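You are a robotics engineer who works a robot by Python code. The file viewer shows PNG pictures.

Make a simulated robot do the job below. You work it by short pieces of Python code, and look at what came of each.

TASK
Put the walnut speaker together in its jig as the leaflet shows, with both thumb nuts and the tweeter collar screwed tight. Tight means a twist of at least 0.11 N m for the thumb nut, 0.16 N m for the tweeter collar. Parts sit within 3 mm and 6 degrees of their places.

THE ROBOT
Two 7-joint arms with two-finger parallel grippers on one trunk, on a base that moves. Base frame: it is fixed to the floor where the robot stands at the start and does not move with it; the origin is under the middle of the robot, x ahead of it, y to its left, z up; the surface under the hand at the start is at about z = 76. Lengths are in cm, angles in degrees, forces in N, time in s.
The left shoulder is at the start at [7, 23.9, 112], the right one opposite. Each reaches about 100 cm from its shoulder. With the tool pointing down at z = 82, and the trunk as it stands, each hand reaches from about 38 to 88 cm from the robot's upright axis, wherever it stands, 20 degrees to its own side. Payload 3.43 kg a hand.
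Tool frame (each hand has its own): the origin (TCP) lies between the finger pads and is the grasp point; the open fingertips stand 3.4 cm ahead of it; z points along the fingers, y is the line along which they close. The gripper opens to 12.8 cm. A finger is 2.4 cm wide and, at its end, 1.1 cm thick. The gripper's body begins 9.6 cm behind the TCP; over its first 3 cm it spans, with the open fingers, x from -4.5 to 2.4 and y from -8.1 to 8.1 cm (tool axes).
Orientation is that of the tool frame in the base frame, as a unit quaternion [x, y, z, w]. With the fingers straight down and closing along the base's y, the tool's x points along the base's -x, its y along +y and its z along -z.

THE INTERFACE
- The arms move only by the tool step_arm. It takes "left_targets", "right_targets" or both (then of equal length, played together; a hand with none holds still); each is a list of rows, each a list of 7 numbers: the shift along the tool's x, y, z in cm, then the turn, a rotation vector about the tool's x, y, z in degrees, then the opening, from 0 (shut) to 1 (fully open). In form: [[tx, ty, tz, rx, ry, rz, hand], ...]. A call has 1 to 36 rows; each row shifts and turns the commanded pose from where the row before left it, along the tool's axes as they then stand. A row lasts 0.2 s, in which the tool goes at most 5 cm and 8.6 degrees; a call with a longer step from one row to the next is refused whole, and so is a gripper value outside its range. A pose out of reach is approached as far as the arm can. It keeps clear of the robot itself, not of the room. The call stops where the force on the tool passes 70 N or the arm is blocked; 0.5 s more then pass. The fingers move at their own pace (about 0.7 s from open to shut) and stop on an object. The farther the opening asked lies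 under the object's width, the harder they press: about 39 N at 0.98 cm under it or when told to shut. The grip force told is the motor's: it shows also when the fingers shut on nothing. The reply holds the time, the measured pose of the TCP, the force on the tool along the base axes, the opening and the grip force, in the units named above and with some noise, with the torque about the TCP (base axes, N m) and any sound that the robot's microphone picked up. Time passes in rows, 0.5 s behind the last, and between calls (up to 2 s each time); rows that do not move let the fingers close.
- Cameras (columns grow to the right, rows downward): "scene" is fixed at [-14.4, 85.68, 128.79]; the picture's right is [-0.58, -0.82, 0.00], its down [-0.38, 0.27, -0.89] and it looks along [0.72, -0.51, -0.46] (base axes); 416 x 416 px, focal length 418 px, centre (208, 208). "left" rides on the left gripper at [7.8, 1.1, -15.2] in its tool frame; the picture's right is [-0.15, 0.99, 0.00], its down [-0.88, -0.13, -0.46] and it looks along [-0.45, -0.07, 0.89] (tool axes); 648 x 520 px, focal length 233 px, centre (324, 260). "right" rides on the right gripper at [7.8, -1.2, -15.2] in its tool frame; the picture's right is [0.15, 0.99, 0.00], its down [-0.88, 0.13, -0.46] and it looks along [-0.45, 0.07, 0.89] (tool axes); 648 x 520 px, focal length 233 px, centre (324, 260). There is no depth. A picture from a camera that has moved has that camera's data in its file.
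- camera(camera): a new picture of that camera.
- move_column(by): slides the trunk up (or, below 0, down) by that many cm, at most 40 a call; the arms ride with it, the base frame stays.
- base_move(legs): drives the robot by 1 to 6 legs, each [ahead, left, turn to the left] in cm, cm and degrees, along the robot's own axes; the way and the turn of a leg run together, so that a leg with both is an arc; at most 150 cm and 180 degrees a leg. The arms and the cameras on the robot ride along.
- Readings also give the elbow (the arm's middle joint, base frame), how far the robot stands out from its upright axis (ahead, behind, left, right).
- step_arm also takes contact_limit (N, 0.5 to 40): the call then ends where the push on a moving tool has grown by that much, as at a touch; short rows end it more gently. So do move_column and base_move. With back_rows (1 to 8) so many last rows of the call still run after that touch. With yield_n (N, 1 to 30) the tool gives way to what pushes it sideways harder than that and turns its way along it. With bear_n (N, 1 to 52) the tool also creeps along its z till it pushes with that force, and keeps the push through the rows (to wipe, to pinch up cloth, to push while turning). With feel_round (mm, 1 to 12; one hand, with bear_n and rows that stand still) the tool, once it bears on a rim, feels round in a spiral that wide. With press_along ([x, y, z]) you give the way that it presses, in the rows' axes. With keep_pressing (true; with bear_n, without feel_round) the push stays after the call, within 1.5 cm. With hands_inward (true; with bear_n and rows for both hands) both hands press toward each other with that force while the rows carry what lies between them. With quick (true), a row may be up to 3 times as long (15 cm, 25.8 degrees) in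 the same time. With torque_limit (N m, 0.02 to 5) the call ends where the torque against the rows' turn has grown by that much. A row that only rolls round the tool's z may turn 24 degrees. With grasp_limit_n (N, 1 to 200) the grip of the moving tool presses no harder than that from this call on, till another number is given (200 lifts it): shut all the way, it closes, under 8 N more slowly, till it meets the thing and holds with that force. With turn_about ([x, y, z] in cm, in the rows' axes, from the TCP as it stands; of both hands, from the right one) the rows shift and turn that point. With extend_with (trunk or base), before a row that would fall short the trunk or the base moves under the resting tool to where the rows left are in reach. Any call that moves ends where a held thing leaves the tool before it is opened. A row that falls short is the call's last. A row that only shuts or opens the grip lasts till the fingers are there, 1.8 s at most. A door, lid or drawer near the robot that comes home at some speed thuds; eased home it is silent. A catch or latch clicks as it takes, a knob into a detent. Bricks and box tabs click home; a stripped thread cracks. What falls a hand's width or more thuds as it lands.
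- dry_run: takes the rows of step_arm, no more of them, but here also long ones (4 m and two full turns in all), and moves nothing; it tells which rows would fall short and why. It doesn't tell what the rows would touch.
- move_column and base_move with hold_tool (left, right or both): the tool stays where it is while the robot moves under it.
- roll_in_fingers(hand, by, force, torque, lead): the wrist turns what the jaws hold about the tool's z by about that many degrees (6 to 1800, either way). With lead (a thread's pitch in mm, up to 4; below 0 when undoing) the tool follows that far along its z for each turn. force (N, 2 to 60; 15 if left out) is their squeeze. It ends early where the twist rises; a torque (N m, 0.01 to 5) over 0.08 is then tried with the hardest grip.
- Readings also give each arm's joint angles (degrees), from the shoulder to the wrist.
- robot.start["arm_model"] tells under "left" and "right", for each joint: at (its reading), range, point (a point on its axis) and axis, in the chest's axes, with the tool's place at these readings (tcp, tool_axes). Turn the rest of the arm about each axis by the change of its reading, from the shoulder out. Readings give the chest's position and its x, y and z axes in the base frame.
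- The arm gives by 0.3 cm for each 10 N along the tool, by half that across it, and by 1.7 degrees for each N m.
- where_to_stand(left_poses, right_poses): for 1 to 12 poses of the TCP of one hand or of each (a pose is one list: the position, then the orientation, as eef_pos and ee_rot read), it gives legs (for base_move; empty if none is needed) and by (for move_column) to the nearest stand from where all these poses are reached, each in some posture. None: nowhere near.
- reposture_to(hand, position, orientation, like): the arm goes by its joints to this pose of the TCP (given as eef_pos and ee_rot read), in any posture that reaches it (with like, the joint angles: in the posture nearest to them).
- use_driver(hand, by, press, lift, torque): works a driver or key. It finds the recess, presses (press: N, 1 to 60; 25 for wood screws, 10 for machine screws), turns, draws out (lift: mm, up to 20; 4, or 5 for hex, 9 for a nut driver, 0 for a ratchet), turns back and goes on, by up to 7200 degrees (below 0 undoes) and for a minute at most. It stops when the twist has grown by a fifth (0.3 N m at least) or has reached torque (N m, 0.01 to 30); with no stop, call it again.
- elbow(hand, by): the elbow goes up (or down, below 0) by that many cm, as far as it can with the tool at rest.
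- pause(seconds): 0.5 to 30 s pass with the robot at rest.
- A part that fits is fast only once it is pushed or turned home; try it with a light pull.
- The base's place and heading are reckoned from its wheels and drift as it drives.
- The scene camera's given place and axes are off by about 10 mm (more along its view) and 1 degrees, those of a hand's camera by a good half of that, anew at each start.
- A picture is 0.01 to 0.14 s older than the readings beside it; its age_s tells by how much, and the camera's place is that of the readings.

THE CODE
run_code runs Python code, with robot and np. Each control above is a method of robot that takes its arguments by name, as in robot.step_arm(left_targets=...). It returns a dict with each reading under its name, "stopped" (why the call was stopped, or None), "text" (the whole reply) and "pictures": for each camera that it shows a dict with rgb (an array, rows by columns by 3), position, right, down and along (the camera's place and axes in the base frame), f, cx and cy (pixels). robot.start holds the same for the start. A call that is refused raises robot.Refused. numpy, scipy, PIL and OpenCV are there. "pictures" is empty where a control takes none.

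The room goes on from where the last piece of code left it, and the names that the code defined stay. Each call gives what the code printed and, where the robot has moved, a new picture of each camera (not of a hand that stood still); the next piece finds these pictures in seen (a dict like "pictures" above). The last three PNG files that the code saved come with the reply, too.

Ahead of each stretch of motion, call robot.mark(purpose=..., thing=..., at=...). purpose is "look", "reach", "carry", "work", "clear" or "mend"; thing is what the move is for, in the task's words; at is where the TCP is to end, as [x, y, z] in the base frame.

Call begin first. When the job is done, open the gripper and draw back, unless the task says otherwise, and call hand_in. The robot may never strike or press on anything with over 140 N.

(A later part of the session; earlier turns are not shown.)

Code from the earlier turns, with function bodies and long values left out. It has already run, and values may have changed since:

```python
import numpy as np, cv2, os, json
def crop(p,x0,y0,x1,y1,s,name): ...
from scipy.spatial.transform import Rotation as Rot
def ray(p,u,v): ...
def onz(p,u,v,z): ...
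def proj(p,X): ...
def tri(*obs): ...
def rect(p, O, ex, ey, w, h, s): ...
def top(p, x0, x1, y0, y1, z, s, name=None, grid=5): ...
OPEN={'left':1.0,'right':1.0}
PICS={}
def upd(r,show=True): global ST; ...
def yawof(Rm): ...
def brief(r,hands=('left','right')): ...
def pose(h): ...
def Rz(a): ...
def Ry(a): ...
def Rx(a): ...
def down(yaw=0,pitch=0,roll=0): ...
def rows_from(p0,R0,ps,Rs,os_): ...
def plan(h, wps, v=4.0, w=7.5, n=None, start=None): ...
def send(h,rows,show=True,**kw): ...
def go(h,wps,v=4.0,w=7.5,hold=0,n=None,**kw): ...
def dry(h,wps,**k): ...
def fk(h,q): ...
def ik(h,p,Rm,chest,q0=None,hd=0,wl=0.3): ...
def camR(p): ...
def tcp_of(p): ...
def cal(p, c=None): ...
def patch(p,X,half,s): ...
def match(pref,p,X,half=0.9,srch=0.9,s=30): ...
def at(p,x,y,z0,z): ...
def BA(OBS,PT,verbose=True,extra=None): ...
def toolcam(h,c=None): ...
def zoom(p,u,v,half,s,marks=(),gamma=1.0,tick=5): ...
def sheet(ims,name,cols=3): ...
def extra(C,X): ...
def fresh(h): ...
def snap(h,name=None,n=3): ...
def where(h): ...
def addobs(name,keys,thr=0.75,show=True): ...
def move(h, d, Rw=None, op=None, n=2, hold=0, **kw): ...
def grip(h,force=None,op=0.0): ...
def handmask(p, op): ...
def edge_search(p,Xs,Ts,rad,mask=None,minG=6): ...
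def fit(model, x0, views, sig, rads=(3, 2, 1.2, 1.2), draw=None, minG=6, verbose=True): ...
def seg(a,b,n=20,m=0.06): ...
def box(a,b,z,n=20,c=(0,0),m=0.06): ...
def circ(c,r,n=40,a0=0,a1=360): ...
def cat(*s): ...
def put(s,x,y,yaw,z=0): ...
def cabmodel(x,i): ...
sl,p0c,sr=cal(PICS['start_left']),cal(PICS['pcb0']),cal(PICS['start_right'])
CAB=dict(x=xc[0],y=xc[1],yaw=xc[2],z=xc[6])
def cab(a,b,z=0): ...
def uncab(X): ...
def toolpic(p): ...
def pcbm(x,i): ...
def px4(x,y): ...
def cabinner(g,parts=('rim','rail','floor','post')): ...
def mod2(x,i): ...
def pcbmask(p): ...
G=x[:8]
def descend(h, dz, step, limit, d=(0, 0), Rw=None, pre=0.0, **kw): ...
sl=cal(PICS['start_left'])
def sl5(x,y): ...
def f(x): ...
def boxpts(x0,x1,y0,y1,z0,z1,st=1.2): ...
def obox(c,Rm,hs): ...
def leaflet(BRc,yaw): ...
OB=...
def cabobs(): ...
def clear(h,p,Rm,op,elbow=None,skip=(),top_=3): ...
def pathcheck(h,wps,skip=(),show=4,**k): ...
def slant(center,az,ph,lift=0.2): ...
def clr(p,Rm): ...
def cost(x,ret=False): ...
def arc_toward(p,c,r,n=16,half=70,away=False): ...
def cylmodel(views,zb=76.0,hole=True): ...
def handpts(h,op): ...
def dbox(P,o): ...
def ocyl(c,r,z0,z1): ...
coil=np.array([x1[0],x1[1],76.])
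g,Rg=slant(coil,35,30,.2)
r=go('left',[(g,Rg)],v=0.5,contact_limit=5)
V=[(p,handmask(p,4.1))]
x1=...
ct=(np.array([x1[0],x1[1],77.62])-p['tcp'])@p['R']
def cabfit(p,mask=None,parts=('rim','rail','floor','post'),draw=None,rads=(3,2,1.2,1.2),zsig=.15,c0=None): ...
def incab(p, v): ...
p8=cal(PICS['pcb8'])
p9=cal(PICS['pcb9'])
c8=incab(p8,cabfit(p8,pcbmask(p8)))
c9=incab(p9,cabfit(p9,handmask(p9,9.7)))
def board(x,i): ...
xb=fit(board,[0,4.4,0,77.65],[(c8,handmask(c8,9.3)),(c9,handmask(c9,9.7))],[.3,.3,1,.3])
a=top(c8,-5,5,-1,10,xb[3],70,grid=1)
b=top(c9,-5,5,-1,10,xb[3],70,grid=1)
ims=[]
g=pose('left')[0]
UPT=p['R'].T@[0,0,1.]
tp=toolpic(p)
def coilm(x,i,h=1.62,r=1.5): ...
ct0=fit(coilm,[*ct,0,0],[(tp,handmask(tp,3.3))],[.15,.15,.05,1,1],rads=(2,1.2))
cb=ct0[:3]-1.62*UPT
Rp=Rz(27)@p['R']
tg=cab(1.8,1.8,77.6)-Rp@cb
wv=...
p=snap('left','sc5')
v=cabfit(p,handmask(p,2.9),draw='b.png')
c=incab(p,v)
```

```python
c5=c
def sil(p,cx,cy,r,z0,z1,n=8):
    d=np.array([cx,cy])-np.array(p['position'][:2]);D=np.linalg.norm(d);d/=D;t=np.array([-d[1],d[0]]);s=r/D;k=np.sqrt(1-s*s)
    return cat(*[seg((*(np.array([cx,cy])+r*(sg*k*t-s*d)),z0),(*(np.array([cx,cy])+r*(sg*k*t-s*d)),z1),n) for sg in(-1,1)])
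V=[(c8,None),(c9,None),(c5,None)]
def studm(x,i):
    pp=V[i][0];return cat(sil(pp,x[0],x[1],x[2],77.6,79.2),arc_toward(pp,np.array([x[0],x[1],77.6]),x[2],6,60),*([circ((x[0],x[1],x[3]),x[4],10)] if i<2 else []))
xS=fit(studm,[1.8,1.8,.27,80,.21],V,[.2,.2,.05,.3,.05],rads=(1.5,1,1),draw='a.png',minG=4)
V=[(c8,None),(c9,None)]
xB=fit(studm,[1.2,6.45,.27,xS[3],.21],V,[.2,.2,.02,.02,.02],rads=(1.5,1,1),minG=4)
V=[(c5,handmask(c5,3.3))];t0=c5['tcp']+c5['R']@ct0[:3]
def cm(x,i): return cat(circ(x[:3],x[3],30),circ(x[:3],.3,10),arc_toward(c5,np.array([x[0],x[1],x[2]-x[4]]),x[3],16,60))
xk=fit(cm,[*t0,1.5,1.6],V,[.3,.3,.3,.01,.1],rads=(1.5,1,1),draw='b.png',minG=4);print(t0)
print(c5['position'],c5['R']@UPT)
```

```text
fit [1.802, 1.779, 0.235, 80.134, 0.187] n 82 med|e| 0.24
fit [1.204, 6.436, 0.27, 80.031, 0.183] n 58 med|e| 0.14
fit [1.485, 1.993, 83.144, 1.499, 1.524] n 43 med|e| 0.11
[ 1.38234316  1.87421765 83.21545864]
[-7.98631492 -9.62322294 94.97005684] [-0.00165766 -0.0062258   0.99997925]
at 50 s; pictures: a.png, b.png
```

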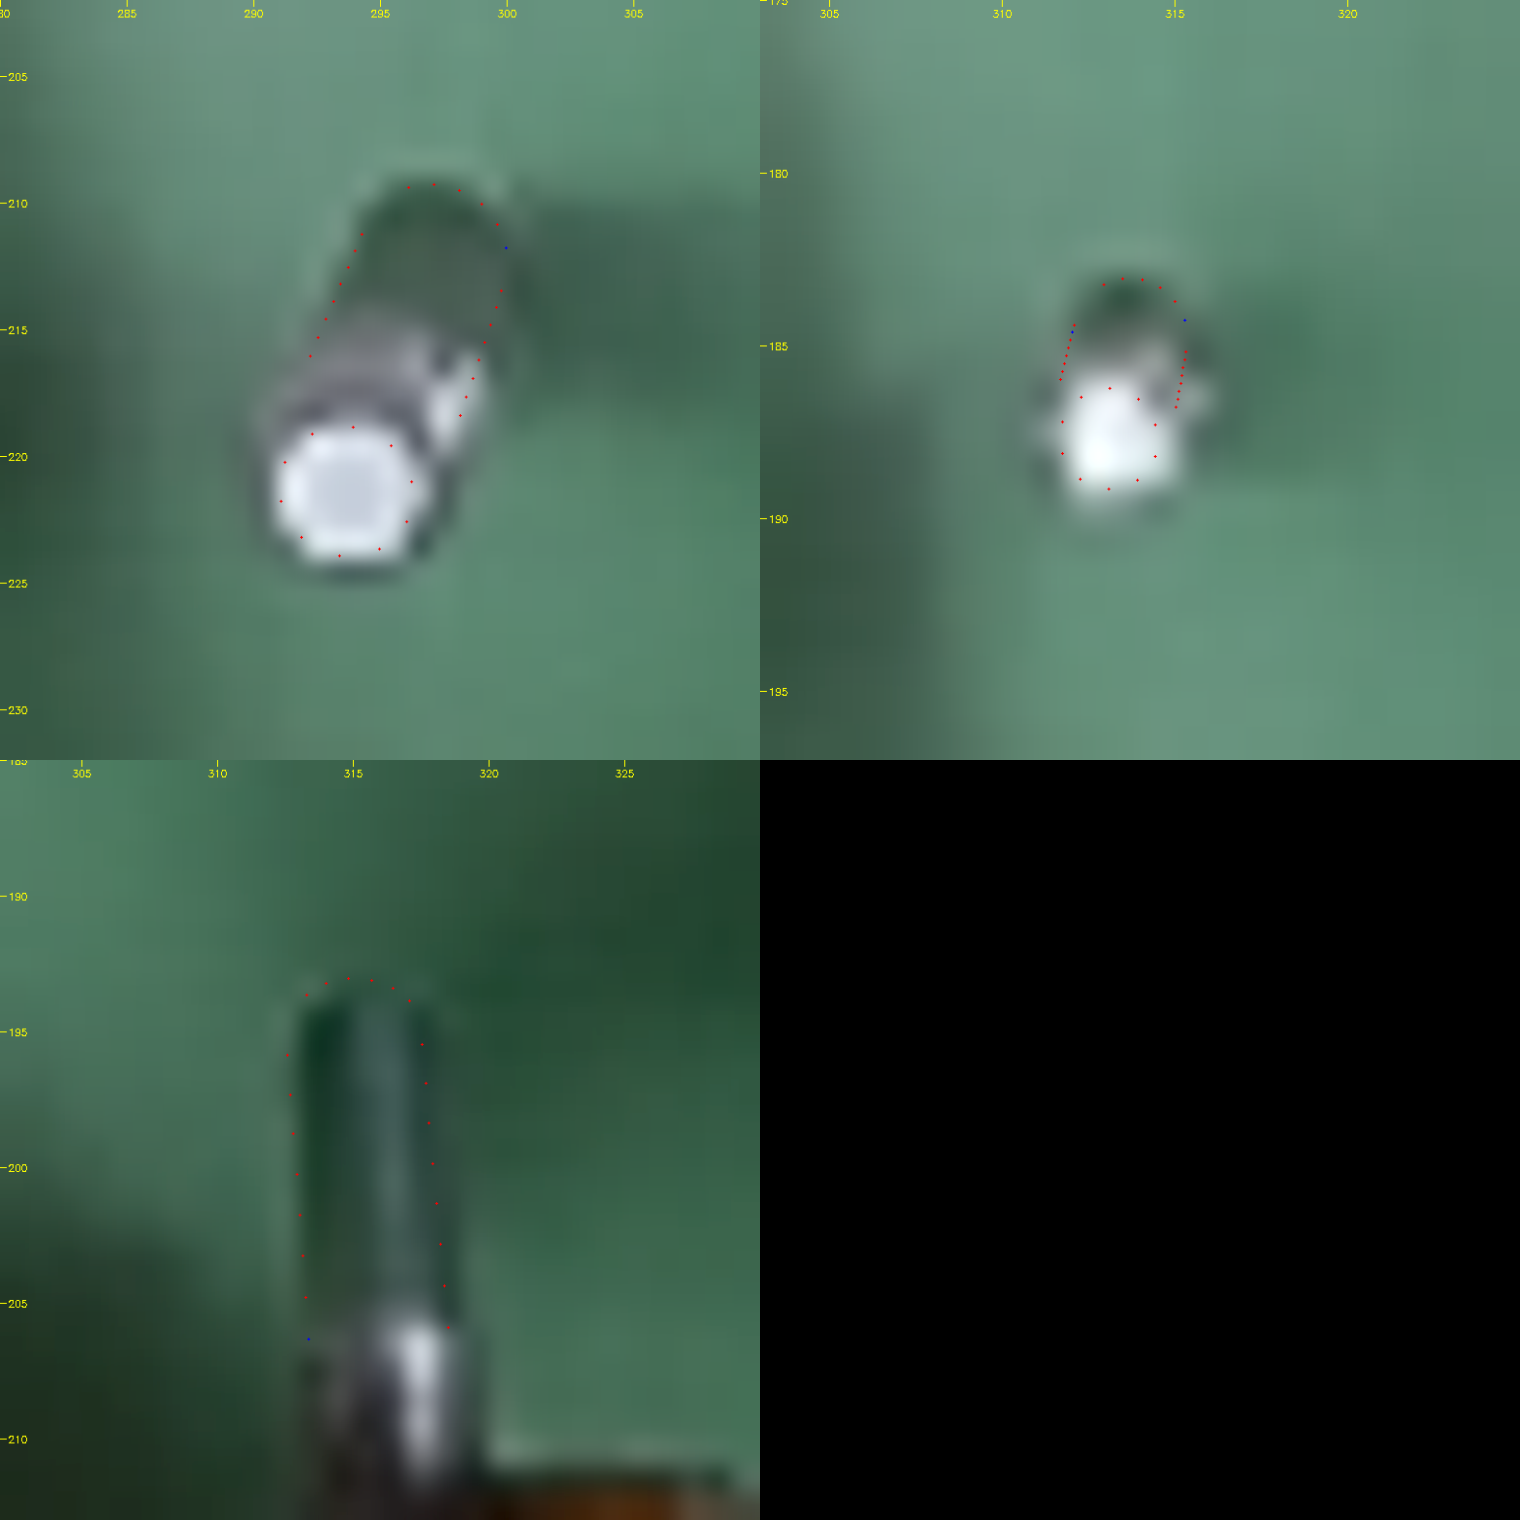

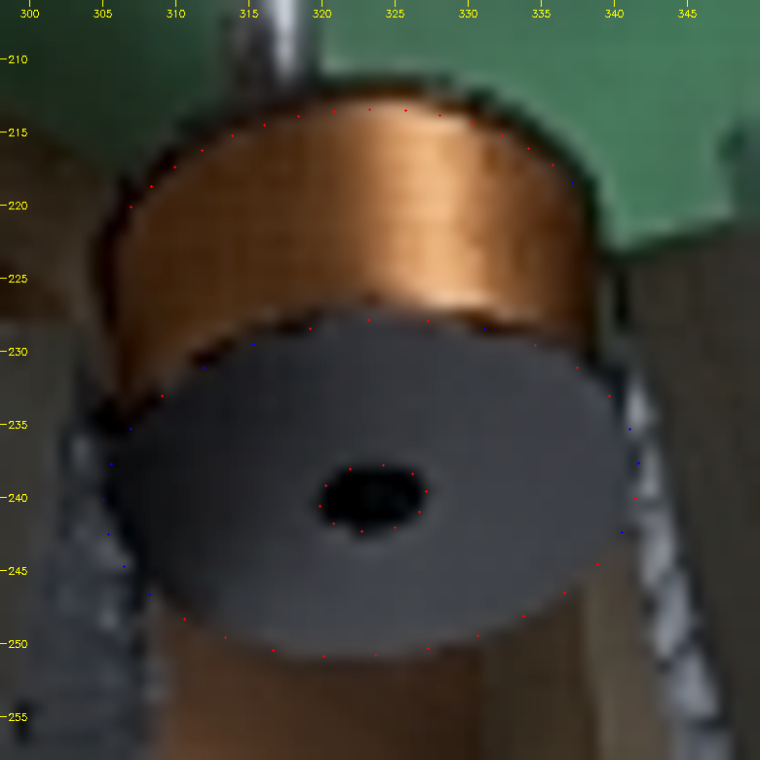

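```python
p4=cal(PICS['sc4'])
fr=onz(p4,323.5,211.4,76.0);dv=fr-p4['position'];dv[2]=0;dv/=np.linalg.norm(dv);cw=fr+1.5*dv
tpw=onz(p4,323.4,240.0,77.75);print('bottom centre',cw,'top centre',tpw)
cb=((cw+tpw-[0,0,1.75])/2-p4['tcp'])@p4['R'];print(cb)
now=c5['tcp']+c5['R']@cb;print('coil bottom in cab',now)
V=[(c5,None)]
xs5=fit(lambda x,i:cat(sil(c5,x[0],x[1],x[2],77.6,79.2),arc_toward(c5,np.array([x[0],x[1],77.6]),x[2],8,50)),[1.82,1.85,.24],V,[.2,.2,.03],rads=(1.2,1,1),minG=4)
tgt=(np.array(xs5[:2])+xS[:2])/2;d=Rz(CAB['yaw'])@np.r_[tgt-now[:2],0];print(d)
r=descend('left',now[2]-79.3,0.08,3.5,d=d[:2],pre=now[2]-80.5)
p=snap('left','sc6');c=incab(p,cabfit(p,handmask(p,2.9)));print('coil bottom in cab',c['tcp']+c['R']@cb)
crop(p,260,170,390,280,10,'a.png')
```

```text
bottom centre [87.76937642 55.24619421 76.        ] top centre [87.83918499 54.99715533 77.75      ]
[1.15406571 0.13214094 3.76714787]
coil bottom in cab [ 1.27922732  1.93368482 81.55483172]
fit [1.868, 1.817, 0.206] n 24 med|e| 0.14
[ 0.56911476 -0.06070182  0.        ]
t 53.3 stopped: stopped in row 12 (left hand): the force on the tool changed by as much as was asked; the commanded pose now lies on the row's line, as far along as the tool got
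  left [49.02, 32.95, 84.05] yaw 62.1 z [ 0.235  0.444 -0.865] F [-0.4, 0.5, 0.0] T [0.0, 0.0, -0.04] open 2.89 grip 22.7 q [97.7, 48.5, -114.4, 134.1, -115.3, 99.1, -30.8]
fit [47.614, 31.757, 7.62, 0.045] n 199 med|e| 0.21
coil bottom in cab [ 1.85066036  1.82087494 80.12537269]
at 53 s; pictures: scene, left, a.png
```

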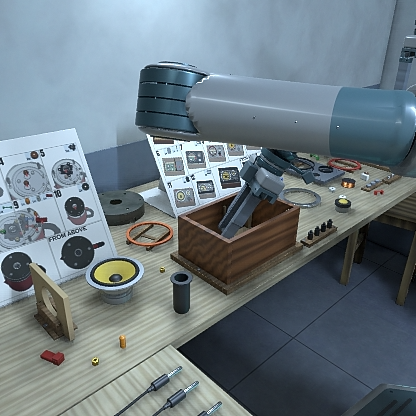

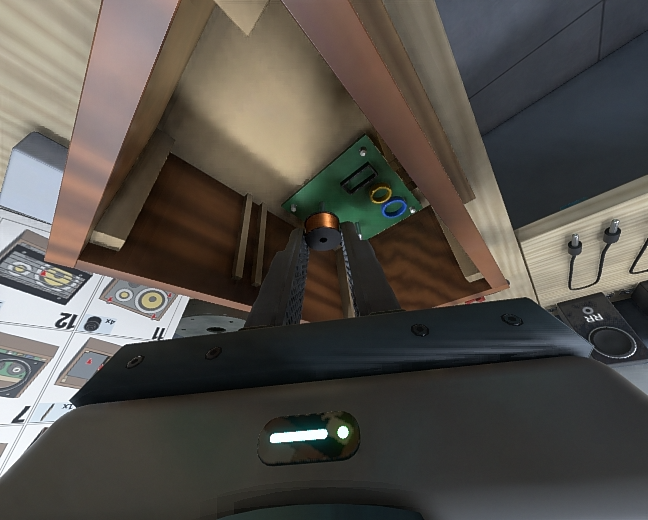

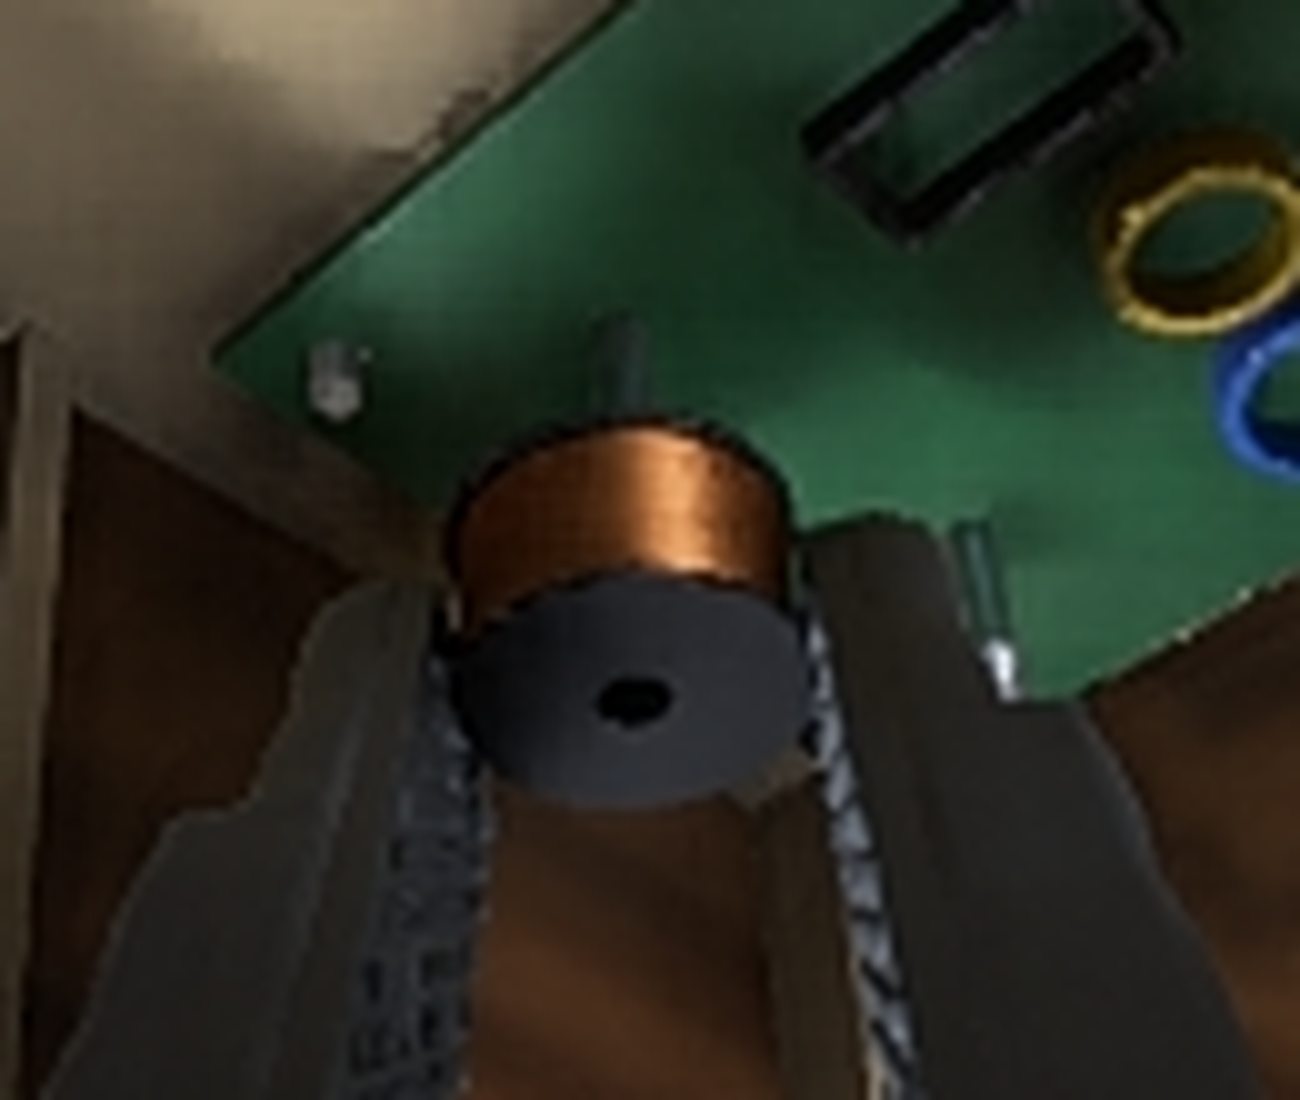

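```python
def feel(h,mm=3,n=8,rows=3,**kw):
    R0=pose(h)[1];r=send(h,[[0,0,0,0,0,0,OPEN[h]]]*rows,bear_n=n,feel_round=mm,press_along=[float(a) for a in R0.T@[0,0,-1.]],**kw)
    print([l for l in r['text'].split('\n')[-4:] if not l.startswith(('chest','stands'))]);return r
r=feel('left',3,8)
p=snap('left','sc7');c=incab(p,cabfit(p,handmask(p,2.9)));print('coil bottom in cab',c['tcp']+c['R']@cb)
crop(p,260,170,390,280,10,'a.png')
```

```text
t 60.3 stopped: stopped in row 3 (left hand): it sank and bears again, or is held from two sides; the commanded pose is now the measured one
  left [48.77, 32.94, 81.73] yaw 62.5 z [ 0.243  0.429 -0.87 ] F [0.3, -1.4, -1.3] T [0.01, -0.04, 0.07] open 2.89 grip 22.8 q [94.6, 49.2, -114.8, 133.7, -119.0, 97.6, -29.9]
['stopped in row 3 (left hand): it sank and bears again, or is held from two sides; the commanded pose is now the measured one']
fit [47.585, 31.809, 7.097, 0.083] n 82 med|e| 0.15
coil bottom in cab [ 1.94759881  2.03609083 77.71157646]
at 60 s; pictures: scene, left, a.png
```

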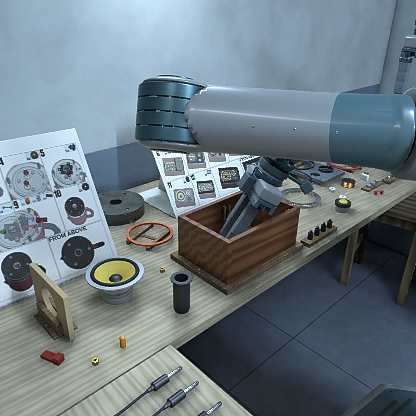

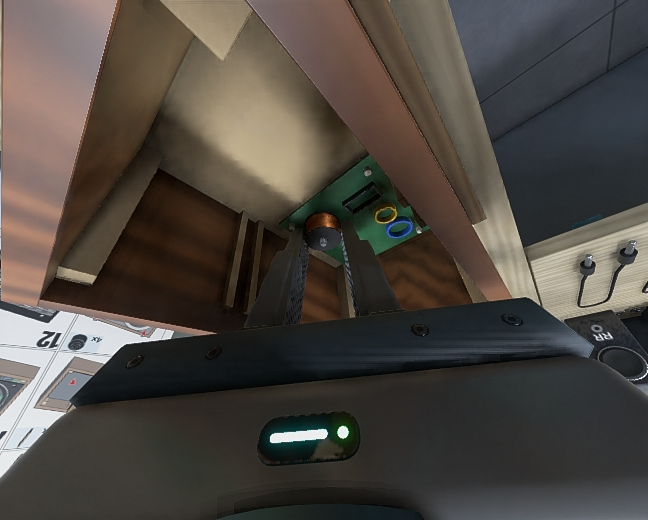

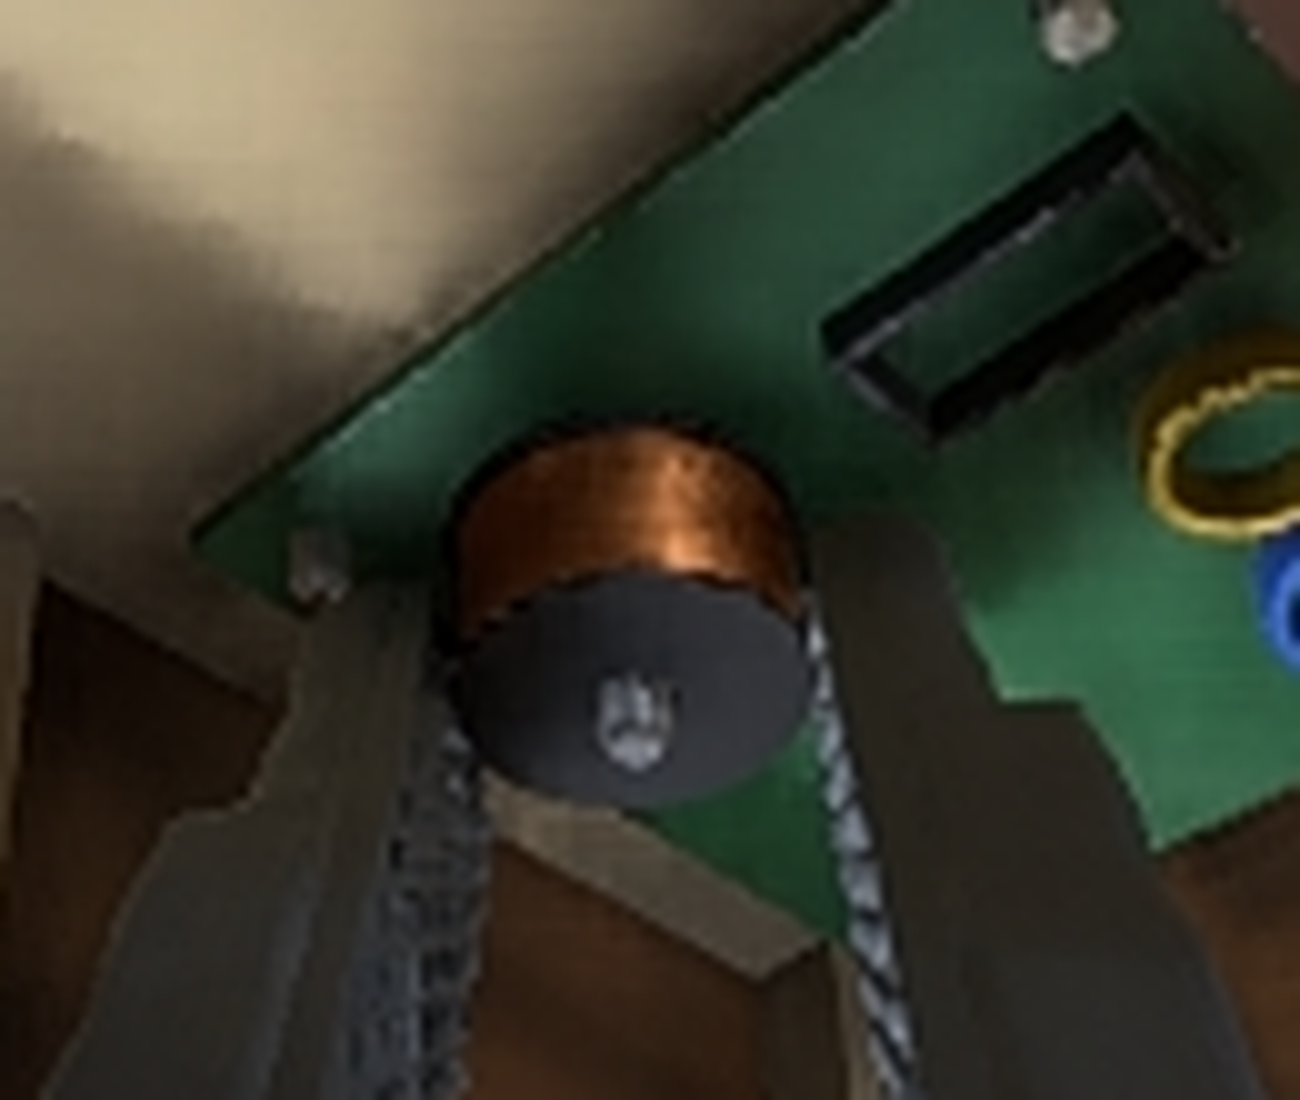

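```python
robot.mark(purpose='clear',thing='small coil',at=[50,42,99])
send('left',[[0,0,0,0,0,0,3.8/12.8]],show=False)
a,b=fresh('left')
wv=[(a+[0,0,3.5],),(a+[-.5,0,11],down(62,20),5),((50,42,99),down(55,0),8)]
pathcheck('left',wv,show=3,v=3.5)
go('left',wv,v=3.5)
p=snap('left','sc8');crop(p,100,0,560,330,3.2,'a.png')
TR={'bcoil':((58.5,-22.3,80),-82),'bc_in':(cab(1.2,6.45,82),-82),'bc_hi':(cab(1.2,6.45,95),-82),'bc_in2':(cab(1.2,6.45,82),98),'bc_in3':(cab(1.2,6.45,82),8),'nut':((52.8,-12,79.5),-30),'nut_hi':((52.8,-12,92),-30),'res':((58.7,-31.5,80),8),'blue_in':(cab(-2.7,6.9,83),-82),
'baf':((72,-19,80),-82),'baf2':((72,-19,80),8),'baf_in':(cab(0,-2,92),8),'baf_in2':(cab(0,-2,92),98),'tw':((48.5,-6.5,80),-20),'collar':((92,-13,79.6),0),'collar2':((92,-13,79.6),-30),'grille':((90,-44,80),8),'grille2':((90,-44,80),-82),'gr_in':(cab(0,0,95),8),'gr_in2':(cab(0,0,95),-82),'peg':((41.5,6,80),-30)}
for st in[(6,0,27,0),(6,0,27,8),(8,-2,30,8)]:
    print('stand',st)
    for k,(p_,y) in TR.items():
        res=[ik('right',p_,down(y),np.array([st[0],st[1],111.2+st[3]]),q0=[80,20,-80,90,-90,80,q7],hd=st[2]) for q7 in(-100,60)];print('   ',k,*min(res,key=lambda r:r[1]))
```

```text
8 rows; ik 0 [ 113.   69. -101.  114.  -78.   97.  -81.] every row is in reach
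    ((1.1, 'fing', 'cF'), 0, [49.0, 33.0, 83.0])
    ((1.1, 'fing', 'cF'), 1, [49.0, 33.0, 85.0])
    ((1.2, 'fing', 'cF'), 2, [48.0, 33.0, 89.0])
t 63.0 stopped: None
  left [50.25, 41.64, 99.06] yaw 55.0 z [ 0.004 -0.003 -1.   ] F [-1.4, 0.4, -0.2] T [-0.01, 0.0, 0.02] open 8.06 grip 0.1 q [112.5, 69.7, -99.8, 114.6, -78.5, 96.7, -80.0]
stand (6, 0, 27, 0)
    bcoil [  55.   86.  -68.  134. -101.   82.  -23.] 0.0 [ 47. -54. 109.]
    bc_in [  91.   -4. -101.   82.  -87.   79.   15.] 0.0 [ 58.   6. 112.]
    bc_hi [ 106.   -4. -100.   82.  -73.   82.   12.] 0.0 [ 56.   6. 122.]
    bc_in2 [  90.   -4. -100.   82.  -88.   80. -165.] 0.0 [ 58.   6. 111.]
    bc_in3 [  91.   -4. -101.   82.  -87.   79.  -75.] 0.0 [ 58.   6. 112.]
    nut [  76.   70.  -92.  143. -105.   85.  -50.] 0.01 [ 56. -45. 107.]
    nut_hi [103.  71. -96. 144. -82.  90. -50.] 0.01 [ 56. -46. 115.]
    res [   6.  107.  -36.  130.  -95.   57. -126.] 0.0 [ 43. -55. 122.]
    blue_in [  92.   -6. -101.   87.  -87.   79.   21.] 0.0 [ 57.   8. 113.]
    baf [ 78.  74. -88. 110. -96.  83. -35.] 0.0 [ 54. -47. 108.]
    baf2 [  79.   74.  -89.  110.  -96.   82. -125.] 0.0 [ 54. -47. 108.]
    baf_in [ 105.    7. -101.  101.  -77.   78.  -70.] 0.0 [ 61.  -1. 122.]
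    baf_in2 [ 101.    7.  -97.  101.  -80.   83. -159.] 0.0 [ 61.  -1. 119.]
    tw [  83.   58. -100.  144. -103.   84.  -46.] 1.3 [ 61. -37. 108.]
    collar [  85.   48.  -94.   59.  -89.   81. -142.] 0.0 [ 64. -31. 108.]
    collar2 [  85.   48.  -95.   59.  -88.   81. -112.] 0.0 [ 64. -31. 108.]
    grille [  81.   72.  -90.   59.  -90.   80. -172.] 2.38 [ 55. -47. 109.]
    grille2 [ 80.  69. -88.  49. -88.  82. -91.] 0.0 [ 56. -45. 108.]
    gr_in [ 107.    4. -100.   96.  -73.   80.  -72.] 0.0 [ 59.   0. 124.]
    gr_in2 [ 108.    4. -100.   96.  -73.   79.   18.] 0.0 [ 59.   0. 124.]
    peg [  89.   29. -106.  143. -104.   80.   -8.] 0.01 [ 66. -17. 110.]
stand (6, 0, 27, 8)
    bcoil [  43.   82.  -70.  130. -111.   74.  -22.] 0.0 [ 48. -53. 114.]
    bc_in [  82.   -4. -101.   79.  -96.   78.   14.] 0.0 [ 57.   6. 113.]
    bc_hi [  97.   -4. -100.   83.  -82.   80.   14.] 0.0 [ 58.   6. 124.]
    bc_in2 [  83.   -5. -103.   79.  -94.   77. -166.] 0.01 [ 57.   7. 114.]
    bc_in3 [  82.   -4. -101.   79.  -96.   78.  -76.] 0.0 [ 57.   6. 113.]
    nut [  60.   68.  -88.  138. -117.   81.  -51.] 0.01 [ 55. -45. 110.]
    nut_hi [ 86.  71. -94. 144. -97.  87. -49.] 0.07 [ 56. -46. 118.]
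    res [  -2.   98.  -35.  126. -106.   56. -122.] 0.0 [ 45. -55. 123.]
    blue_in [  83.   -6. -101.   84.  -96.   79.   20.] 0.0 [ 57.   7. 113.]
    baf [  66.   71.  -84.  106. -102.   76.  -35.] 0.0 [ 54. -46. 113.]
    baf2 [  67.   71.  -87.  106. -102.   75. -125.] 0.0 [ 55. -46. 113.]
    baf_in [  95.    6. -102.  101.  -87.   77.  -68.] 0.0 [ 62.  -0. 123.]
    baf_in2 [  94.    7. -101.  101.  -87.   78. -158.] 0.0 [ 62.  -0. 122.]
    tw [  67.   57.  -97.  142. -119.   84.  -46.] 0.01 [ 59. -38. 109.]
    collar [  76.   45.  -91.   54.  -91.   76. -145.] 0.0 [ 64. -29. 112.]
    collar2 [  76.   45.  -91.   54.  -91.   76. -115.] 0.0 [ 64. -29. 112.]
    grille [  70.   70.  -87.   56.  -90.   71. -172.] 2.85 [ 55. -45. 113.]
    grille2 [ 69.  65. -83.  42. -87.  75. -94.] 0.0 [ 57. -43. 112.]
    gr_in [  99.    4. -102.   97.  -83.   78.  -69.] 0.0 [ 61.   1. 125.]
    gr_in2 [  99.    4. -102.   97.  -83.   78.   21.] 0.0 [ 61.   1. 125.]
    peg [  76.   30. -108.  138. -116.   83.  -11.] 0.01 [ 64. -18. 109.]
stand (8, -2, 30, 8)
    bcoil [  35.   85.  -64.  135. -114.   73.  -16.] 0.0 [ 51. -54. 114.]
    bc_in [  82.   -4. -101.   79.  -96.   78.   17.] 0.0 [ 59.   7. 113.]
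    bc_hi [  97.   -4. -100.   83.  -82.   80.   18.] 0.0 [ 59.   7. 124.]
    bc_in2 [  83.   -4. -103.   80.  -94.   77. -163.] 0.0 [ 59.   7. 114.]
    bc_in3 [  82.   -4. -101.   79.  -96.   78.  -73.] 0.0 [ 59.   7. 113.]
    nut [  58.   68.  -89.  142. -120.   82.  -45.] 0.01 [ 59. -45. 109.]
    nut_hi [ 87.  70. -95. 144. -94.  86. -46.] 2.06 [ 60. -45. 118.]
    res [   2.  101.  -45.  131. -111.   51. -114.] 0.0 [ 49. -55. 126.]
    blue_in [  83.   -6. -101.   84.  -96.   79.   23.] 0.0 [ 58.   8. 113.]
    baf [  61.   75.  -81.  112. -104.   75.  -30.] 0.0 [ 57. -48. 113.]
    baf2 [  63.   75.  -84.  112. -104.   75. -120.] 0.0 [ 57. -48. 113.]
    baf_in [  95.    6. -102.  101.  -87.   77.  -64.] 0.0 [ 63.   1. 123.]
    baf_in2 [  95.    7. -102.  101.  -87.   78. -154.] 0.0 [ 64.   0. 122.]
    tw [  66.   56.  -99.  144. -120.   85.  -39.] 0.4 [ 64. -36. 108.]
    collar [  76.   52.  -91.   64.  -92.   75. -137.] 0.0 [ 66. -33. 112.]
    collar2 [  75.   52.  -91.   64.  -93.   75. -107.] 0.0 [ 66. -33. 112.]
    grille [  62.   75.  -78.   60.  -90.   73. -172.] 1.11 [ 57. -48. 113.]
    grille2 [ 63.  74. -79.  56. -88.  74. -86.] 0.0 [ 58. -47. 113.]
    gr_in [  99.    4. -102.   98.  -83.   78.  -66.] 0.0 [ 62.   2. 125.]
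    gr_in2 [  99.    4. -102.   98.  -83.   78.   24.] 0.0 [ 62.   2. 125.]
    peg [  76.   28. -109.  139. -117.   83.   -5.] 0.01 [ 67. -15. 109.]
at 63 s; pictures: scene, left, a.png
```

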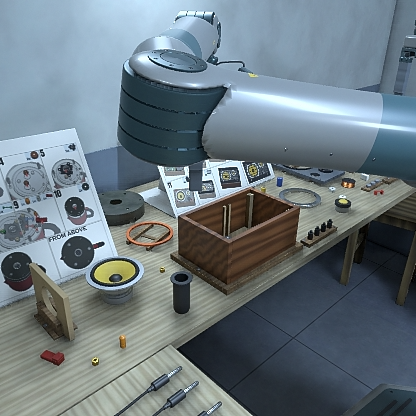

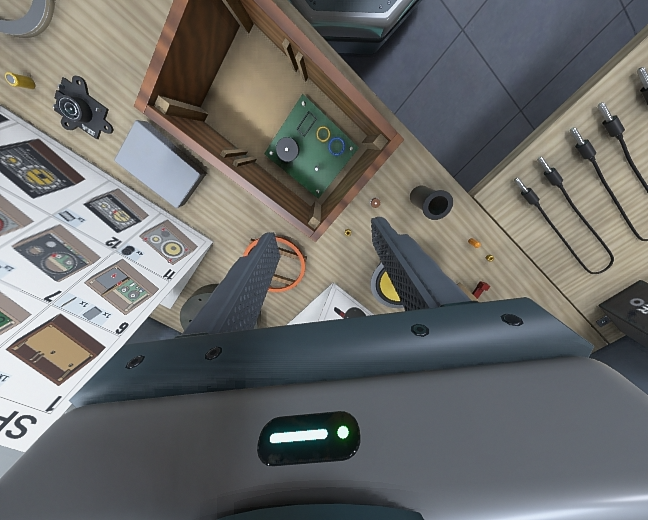

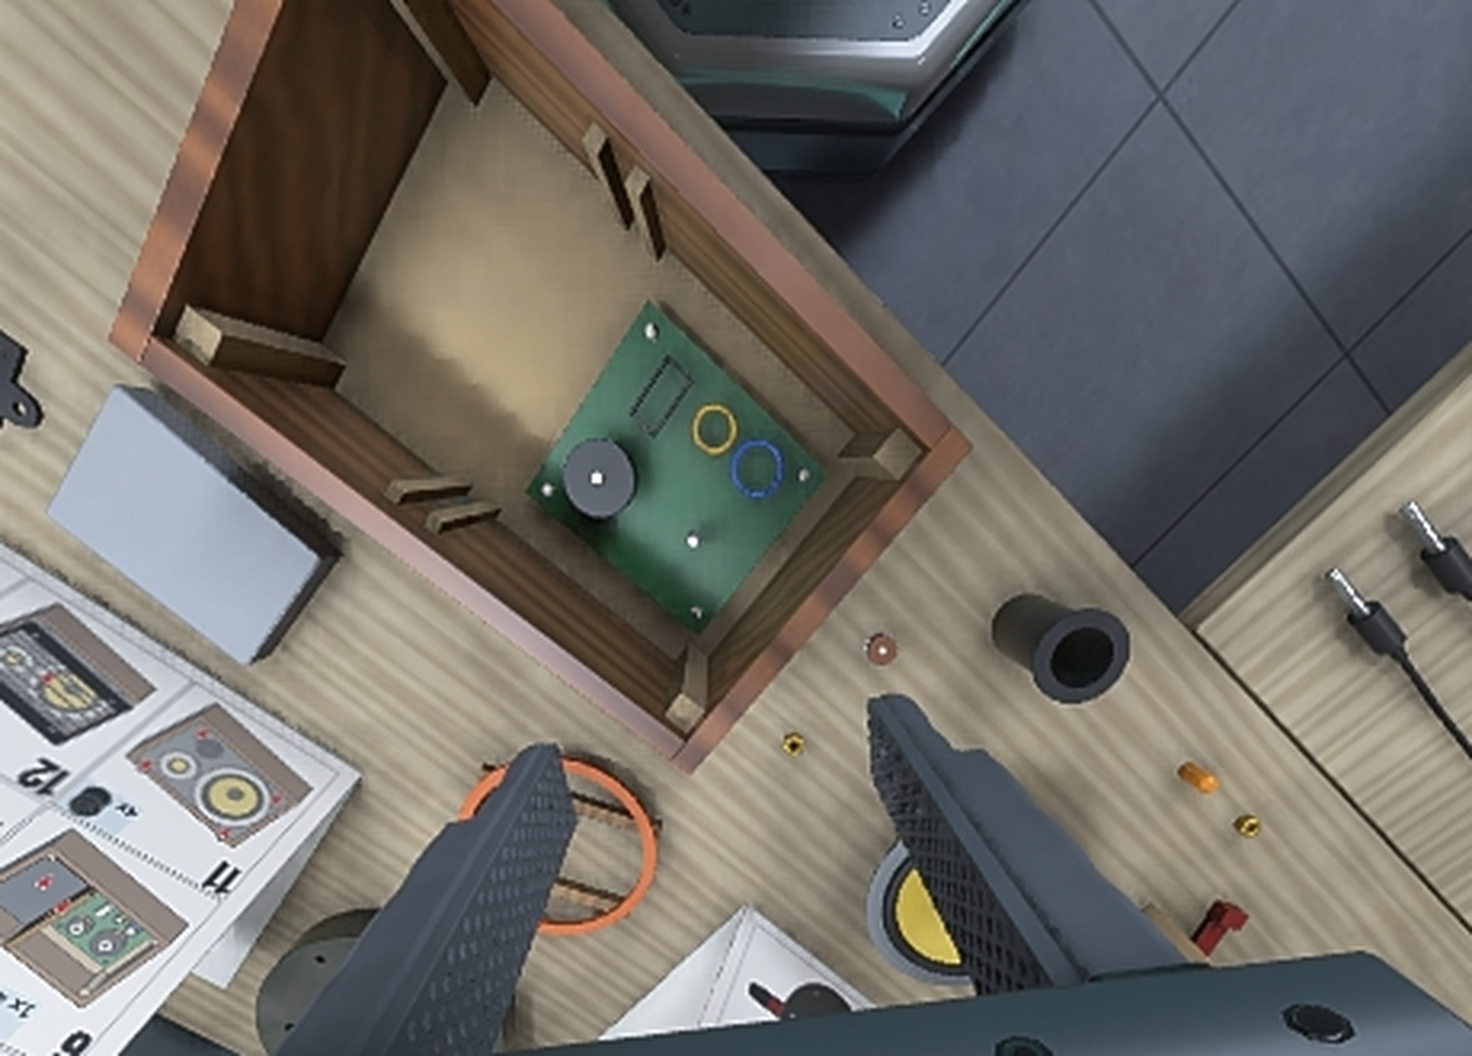

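```python
print('floor things',[onz(p9,x/2.4,y/2.4,z).round(0) for x,y in((1510,215),(1535,500)) for z in(0,20)])
print('kettle',tri((sr,180+0/3.2,160+0/3.2),(sl,10,10))[0] if False else '')
crop(PICS['start_right'],40,180,260,340,6,'a.png')
for z in(92,96,100): print(z,onz(sr,100,292,z).round(1))
print('jig',onz(sr,112,211,77).round(1),onz(sr,222,212,77).round(1),onz(sr,233,284,77).round(1))
```

```text
floor things [array([-77.,  28.,   0.]), array([-55.,  28.,  20.]), array([-102.,   80.,    0.]), array([-76.,  71.,  20.])]
kettle 
92 [ 63.4 -57.5  92. ]
96 [ 59.9 -53.3  96. ]
100 [ 56.5 -49.1 100. ]
jig [ 55.9 -65.4  77. ] [ 53.  -44.2  77. ] [ 69.6 -42.6  77. ]
at 63 s; pictures: a.png
```

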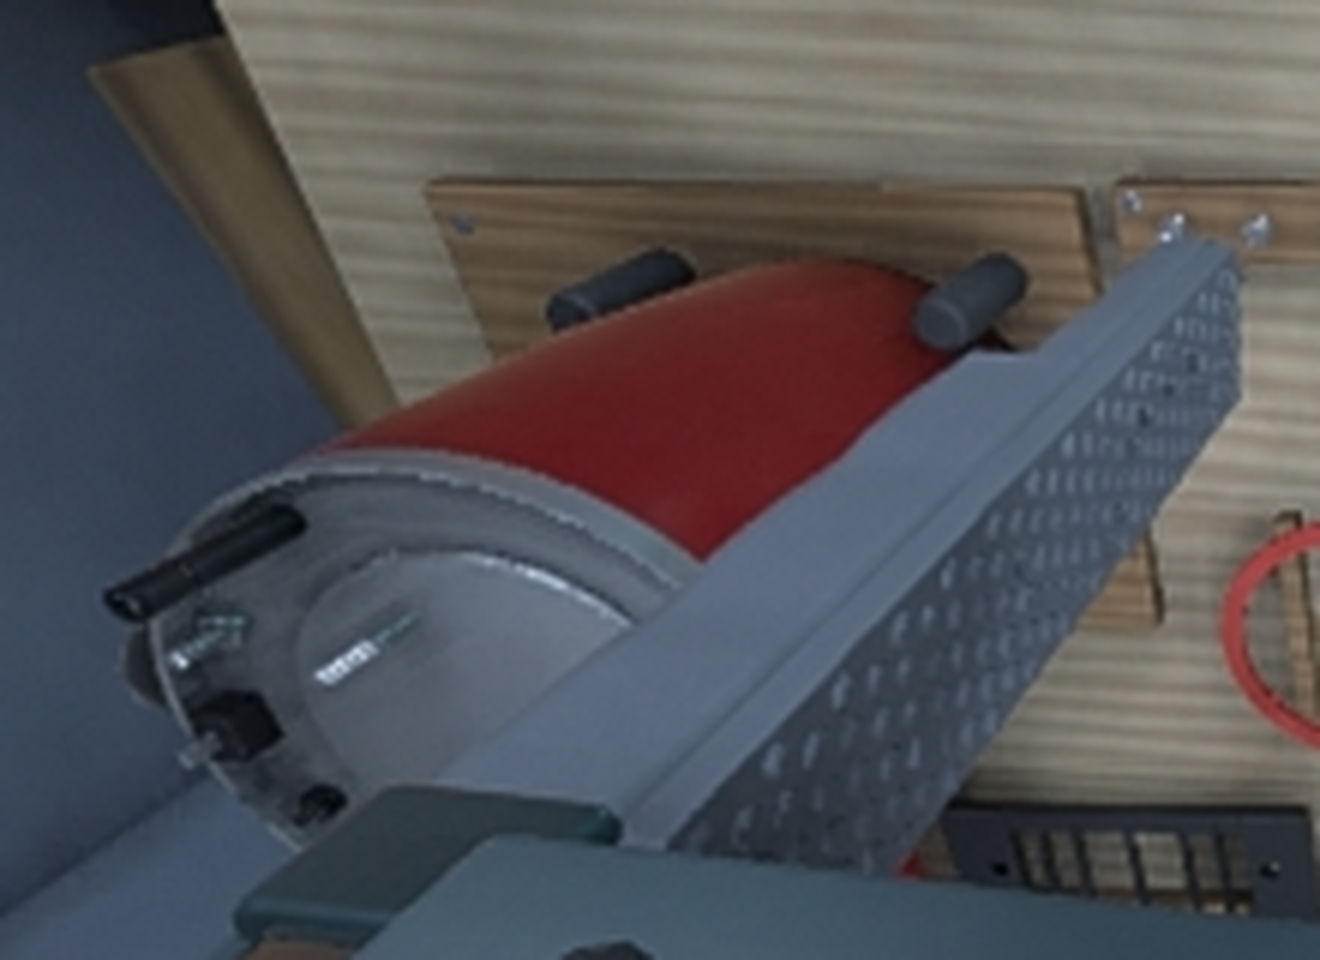

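```python
OB['kettle']=ocyl((63,-54),8,76,98)
robot.mark(purpose='reach',thing='big coil',at=[58.5,-22.3,80])
r=upd(robot.base_move(legs=[[5.0,-1.6,22]]));print(r['text'][-420:])
pl=snap('left','b1L');pr=snap('right','b1R')
crop(pr,0,0,648,400,2.4,'a.png');crop(pl,0,0,648,400,2.4,'b.png')
```

```text
t 64.7 stopped: None
  left [35.85, 56.93, 99.16] yaw 77.2 z [ 0.005  0.004 -1.   ] F [-1.3, -0.6, 0.6] T [-0.02, 0.0, 0.03] open 8.06 grip 0.0 q [112.6, 69.7, -99.8, 114.7, -78.6, 96.8, -79.8]
  right [57.08, -6.82, 106.57] yaw 22.1 z [-0.002 -0.    -1.   ] F [-0.6, 0.3, 0.3] T [0.02, -0.01, 0.03] open 12.81 grip 0.1 q [93.3, 48.9, -60.3, 123.8, -68.9, 114.9, -99.9]
: [0.02, -0.01, 0.03]
right_opening: 12.81
right_grasp_force: 0.1
right_joint angles: [93.3, 48.9, -60.3, 123.8, -68.9, 114.9, -99.9]
right_elbow: [60.29, -37.04, 115.23]
trunk travel left (down, up): [-59.8, 34.2]
robot x, y, heading: [5.32, -0.48, 22.2]
stands out: [56.7, 29.9, 70.7, 62.5]
chest position: [5.6, -0.53, 111.73]
chest axes: [[0.9263, 0.3768, -0.0029], [-0.3768, 0.9263, -0.0003], [0.0026, 0.0013, 1.0]]
at 65 s; pictures: scene, right, left, a.png, b.png
```

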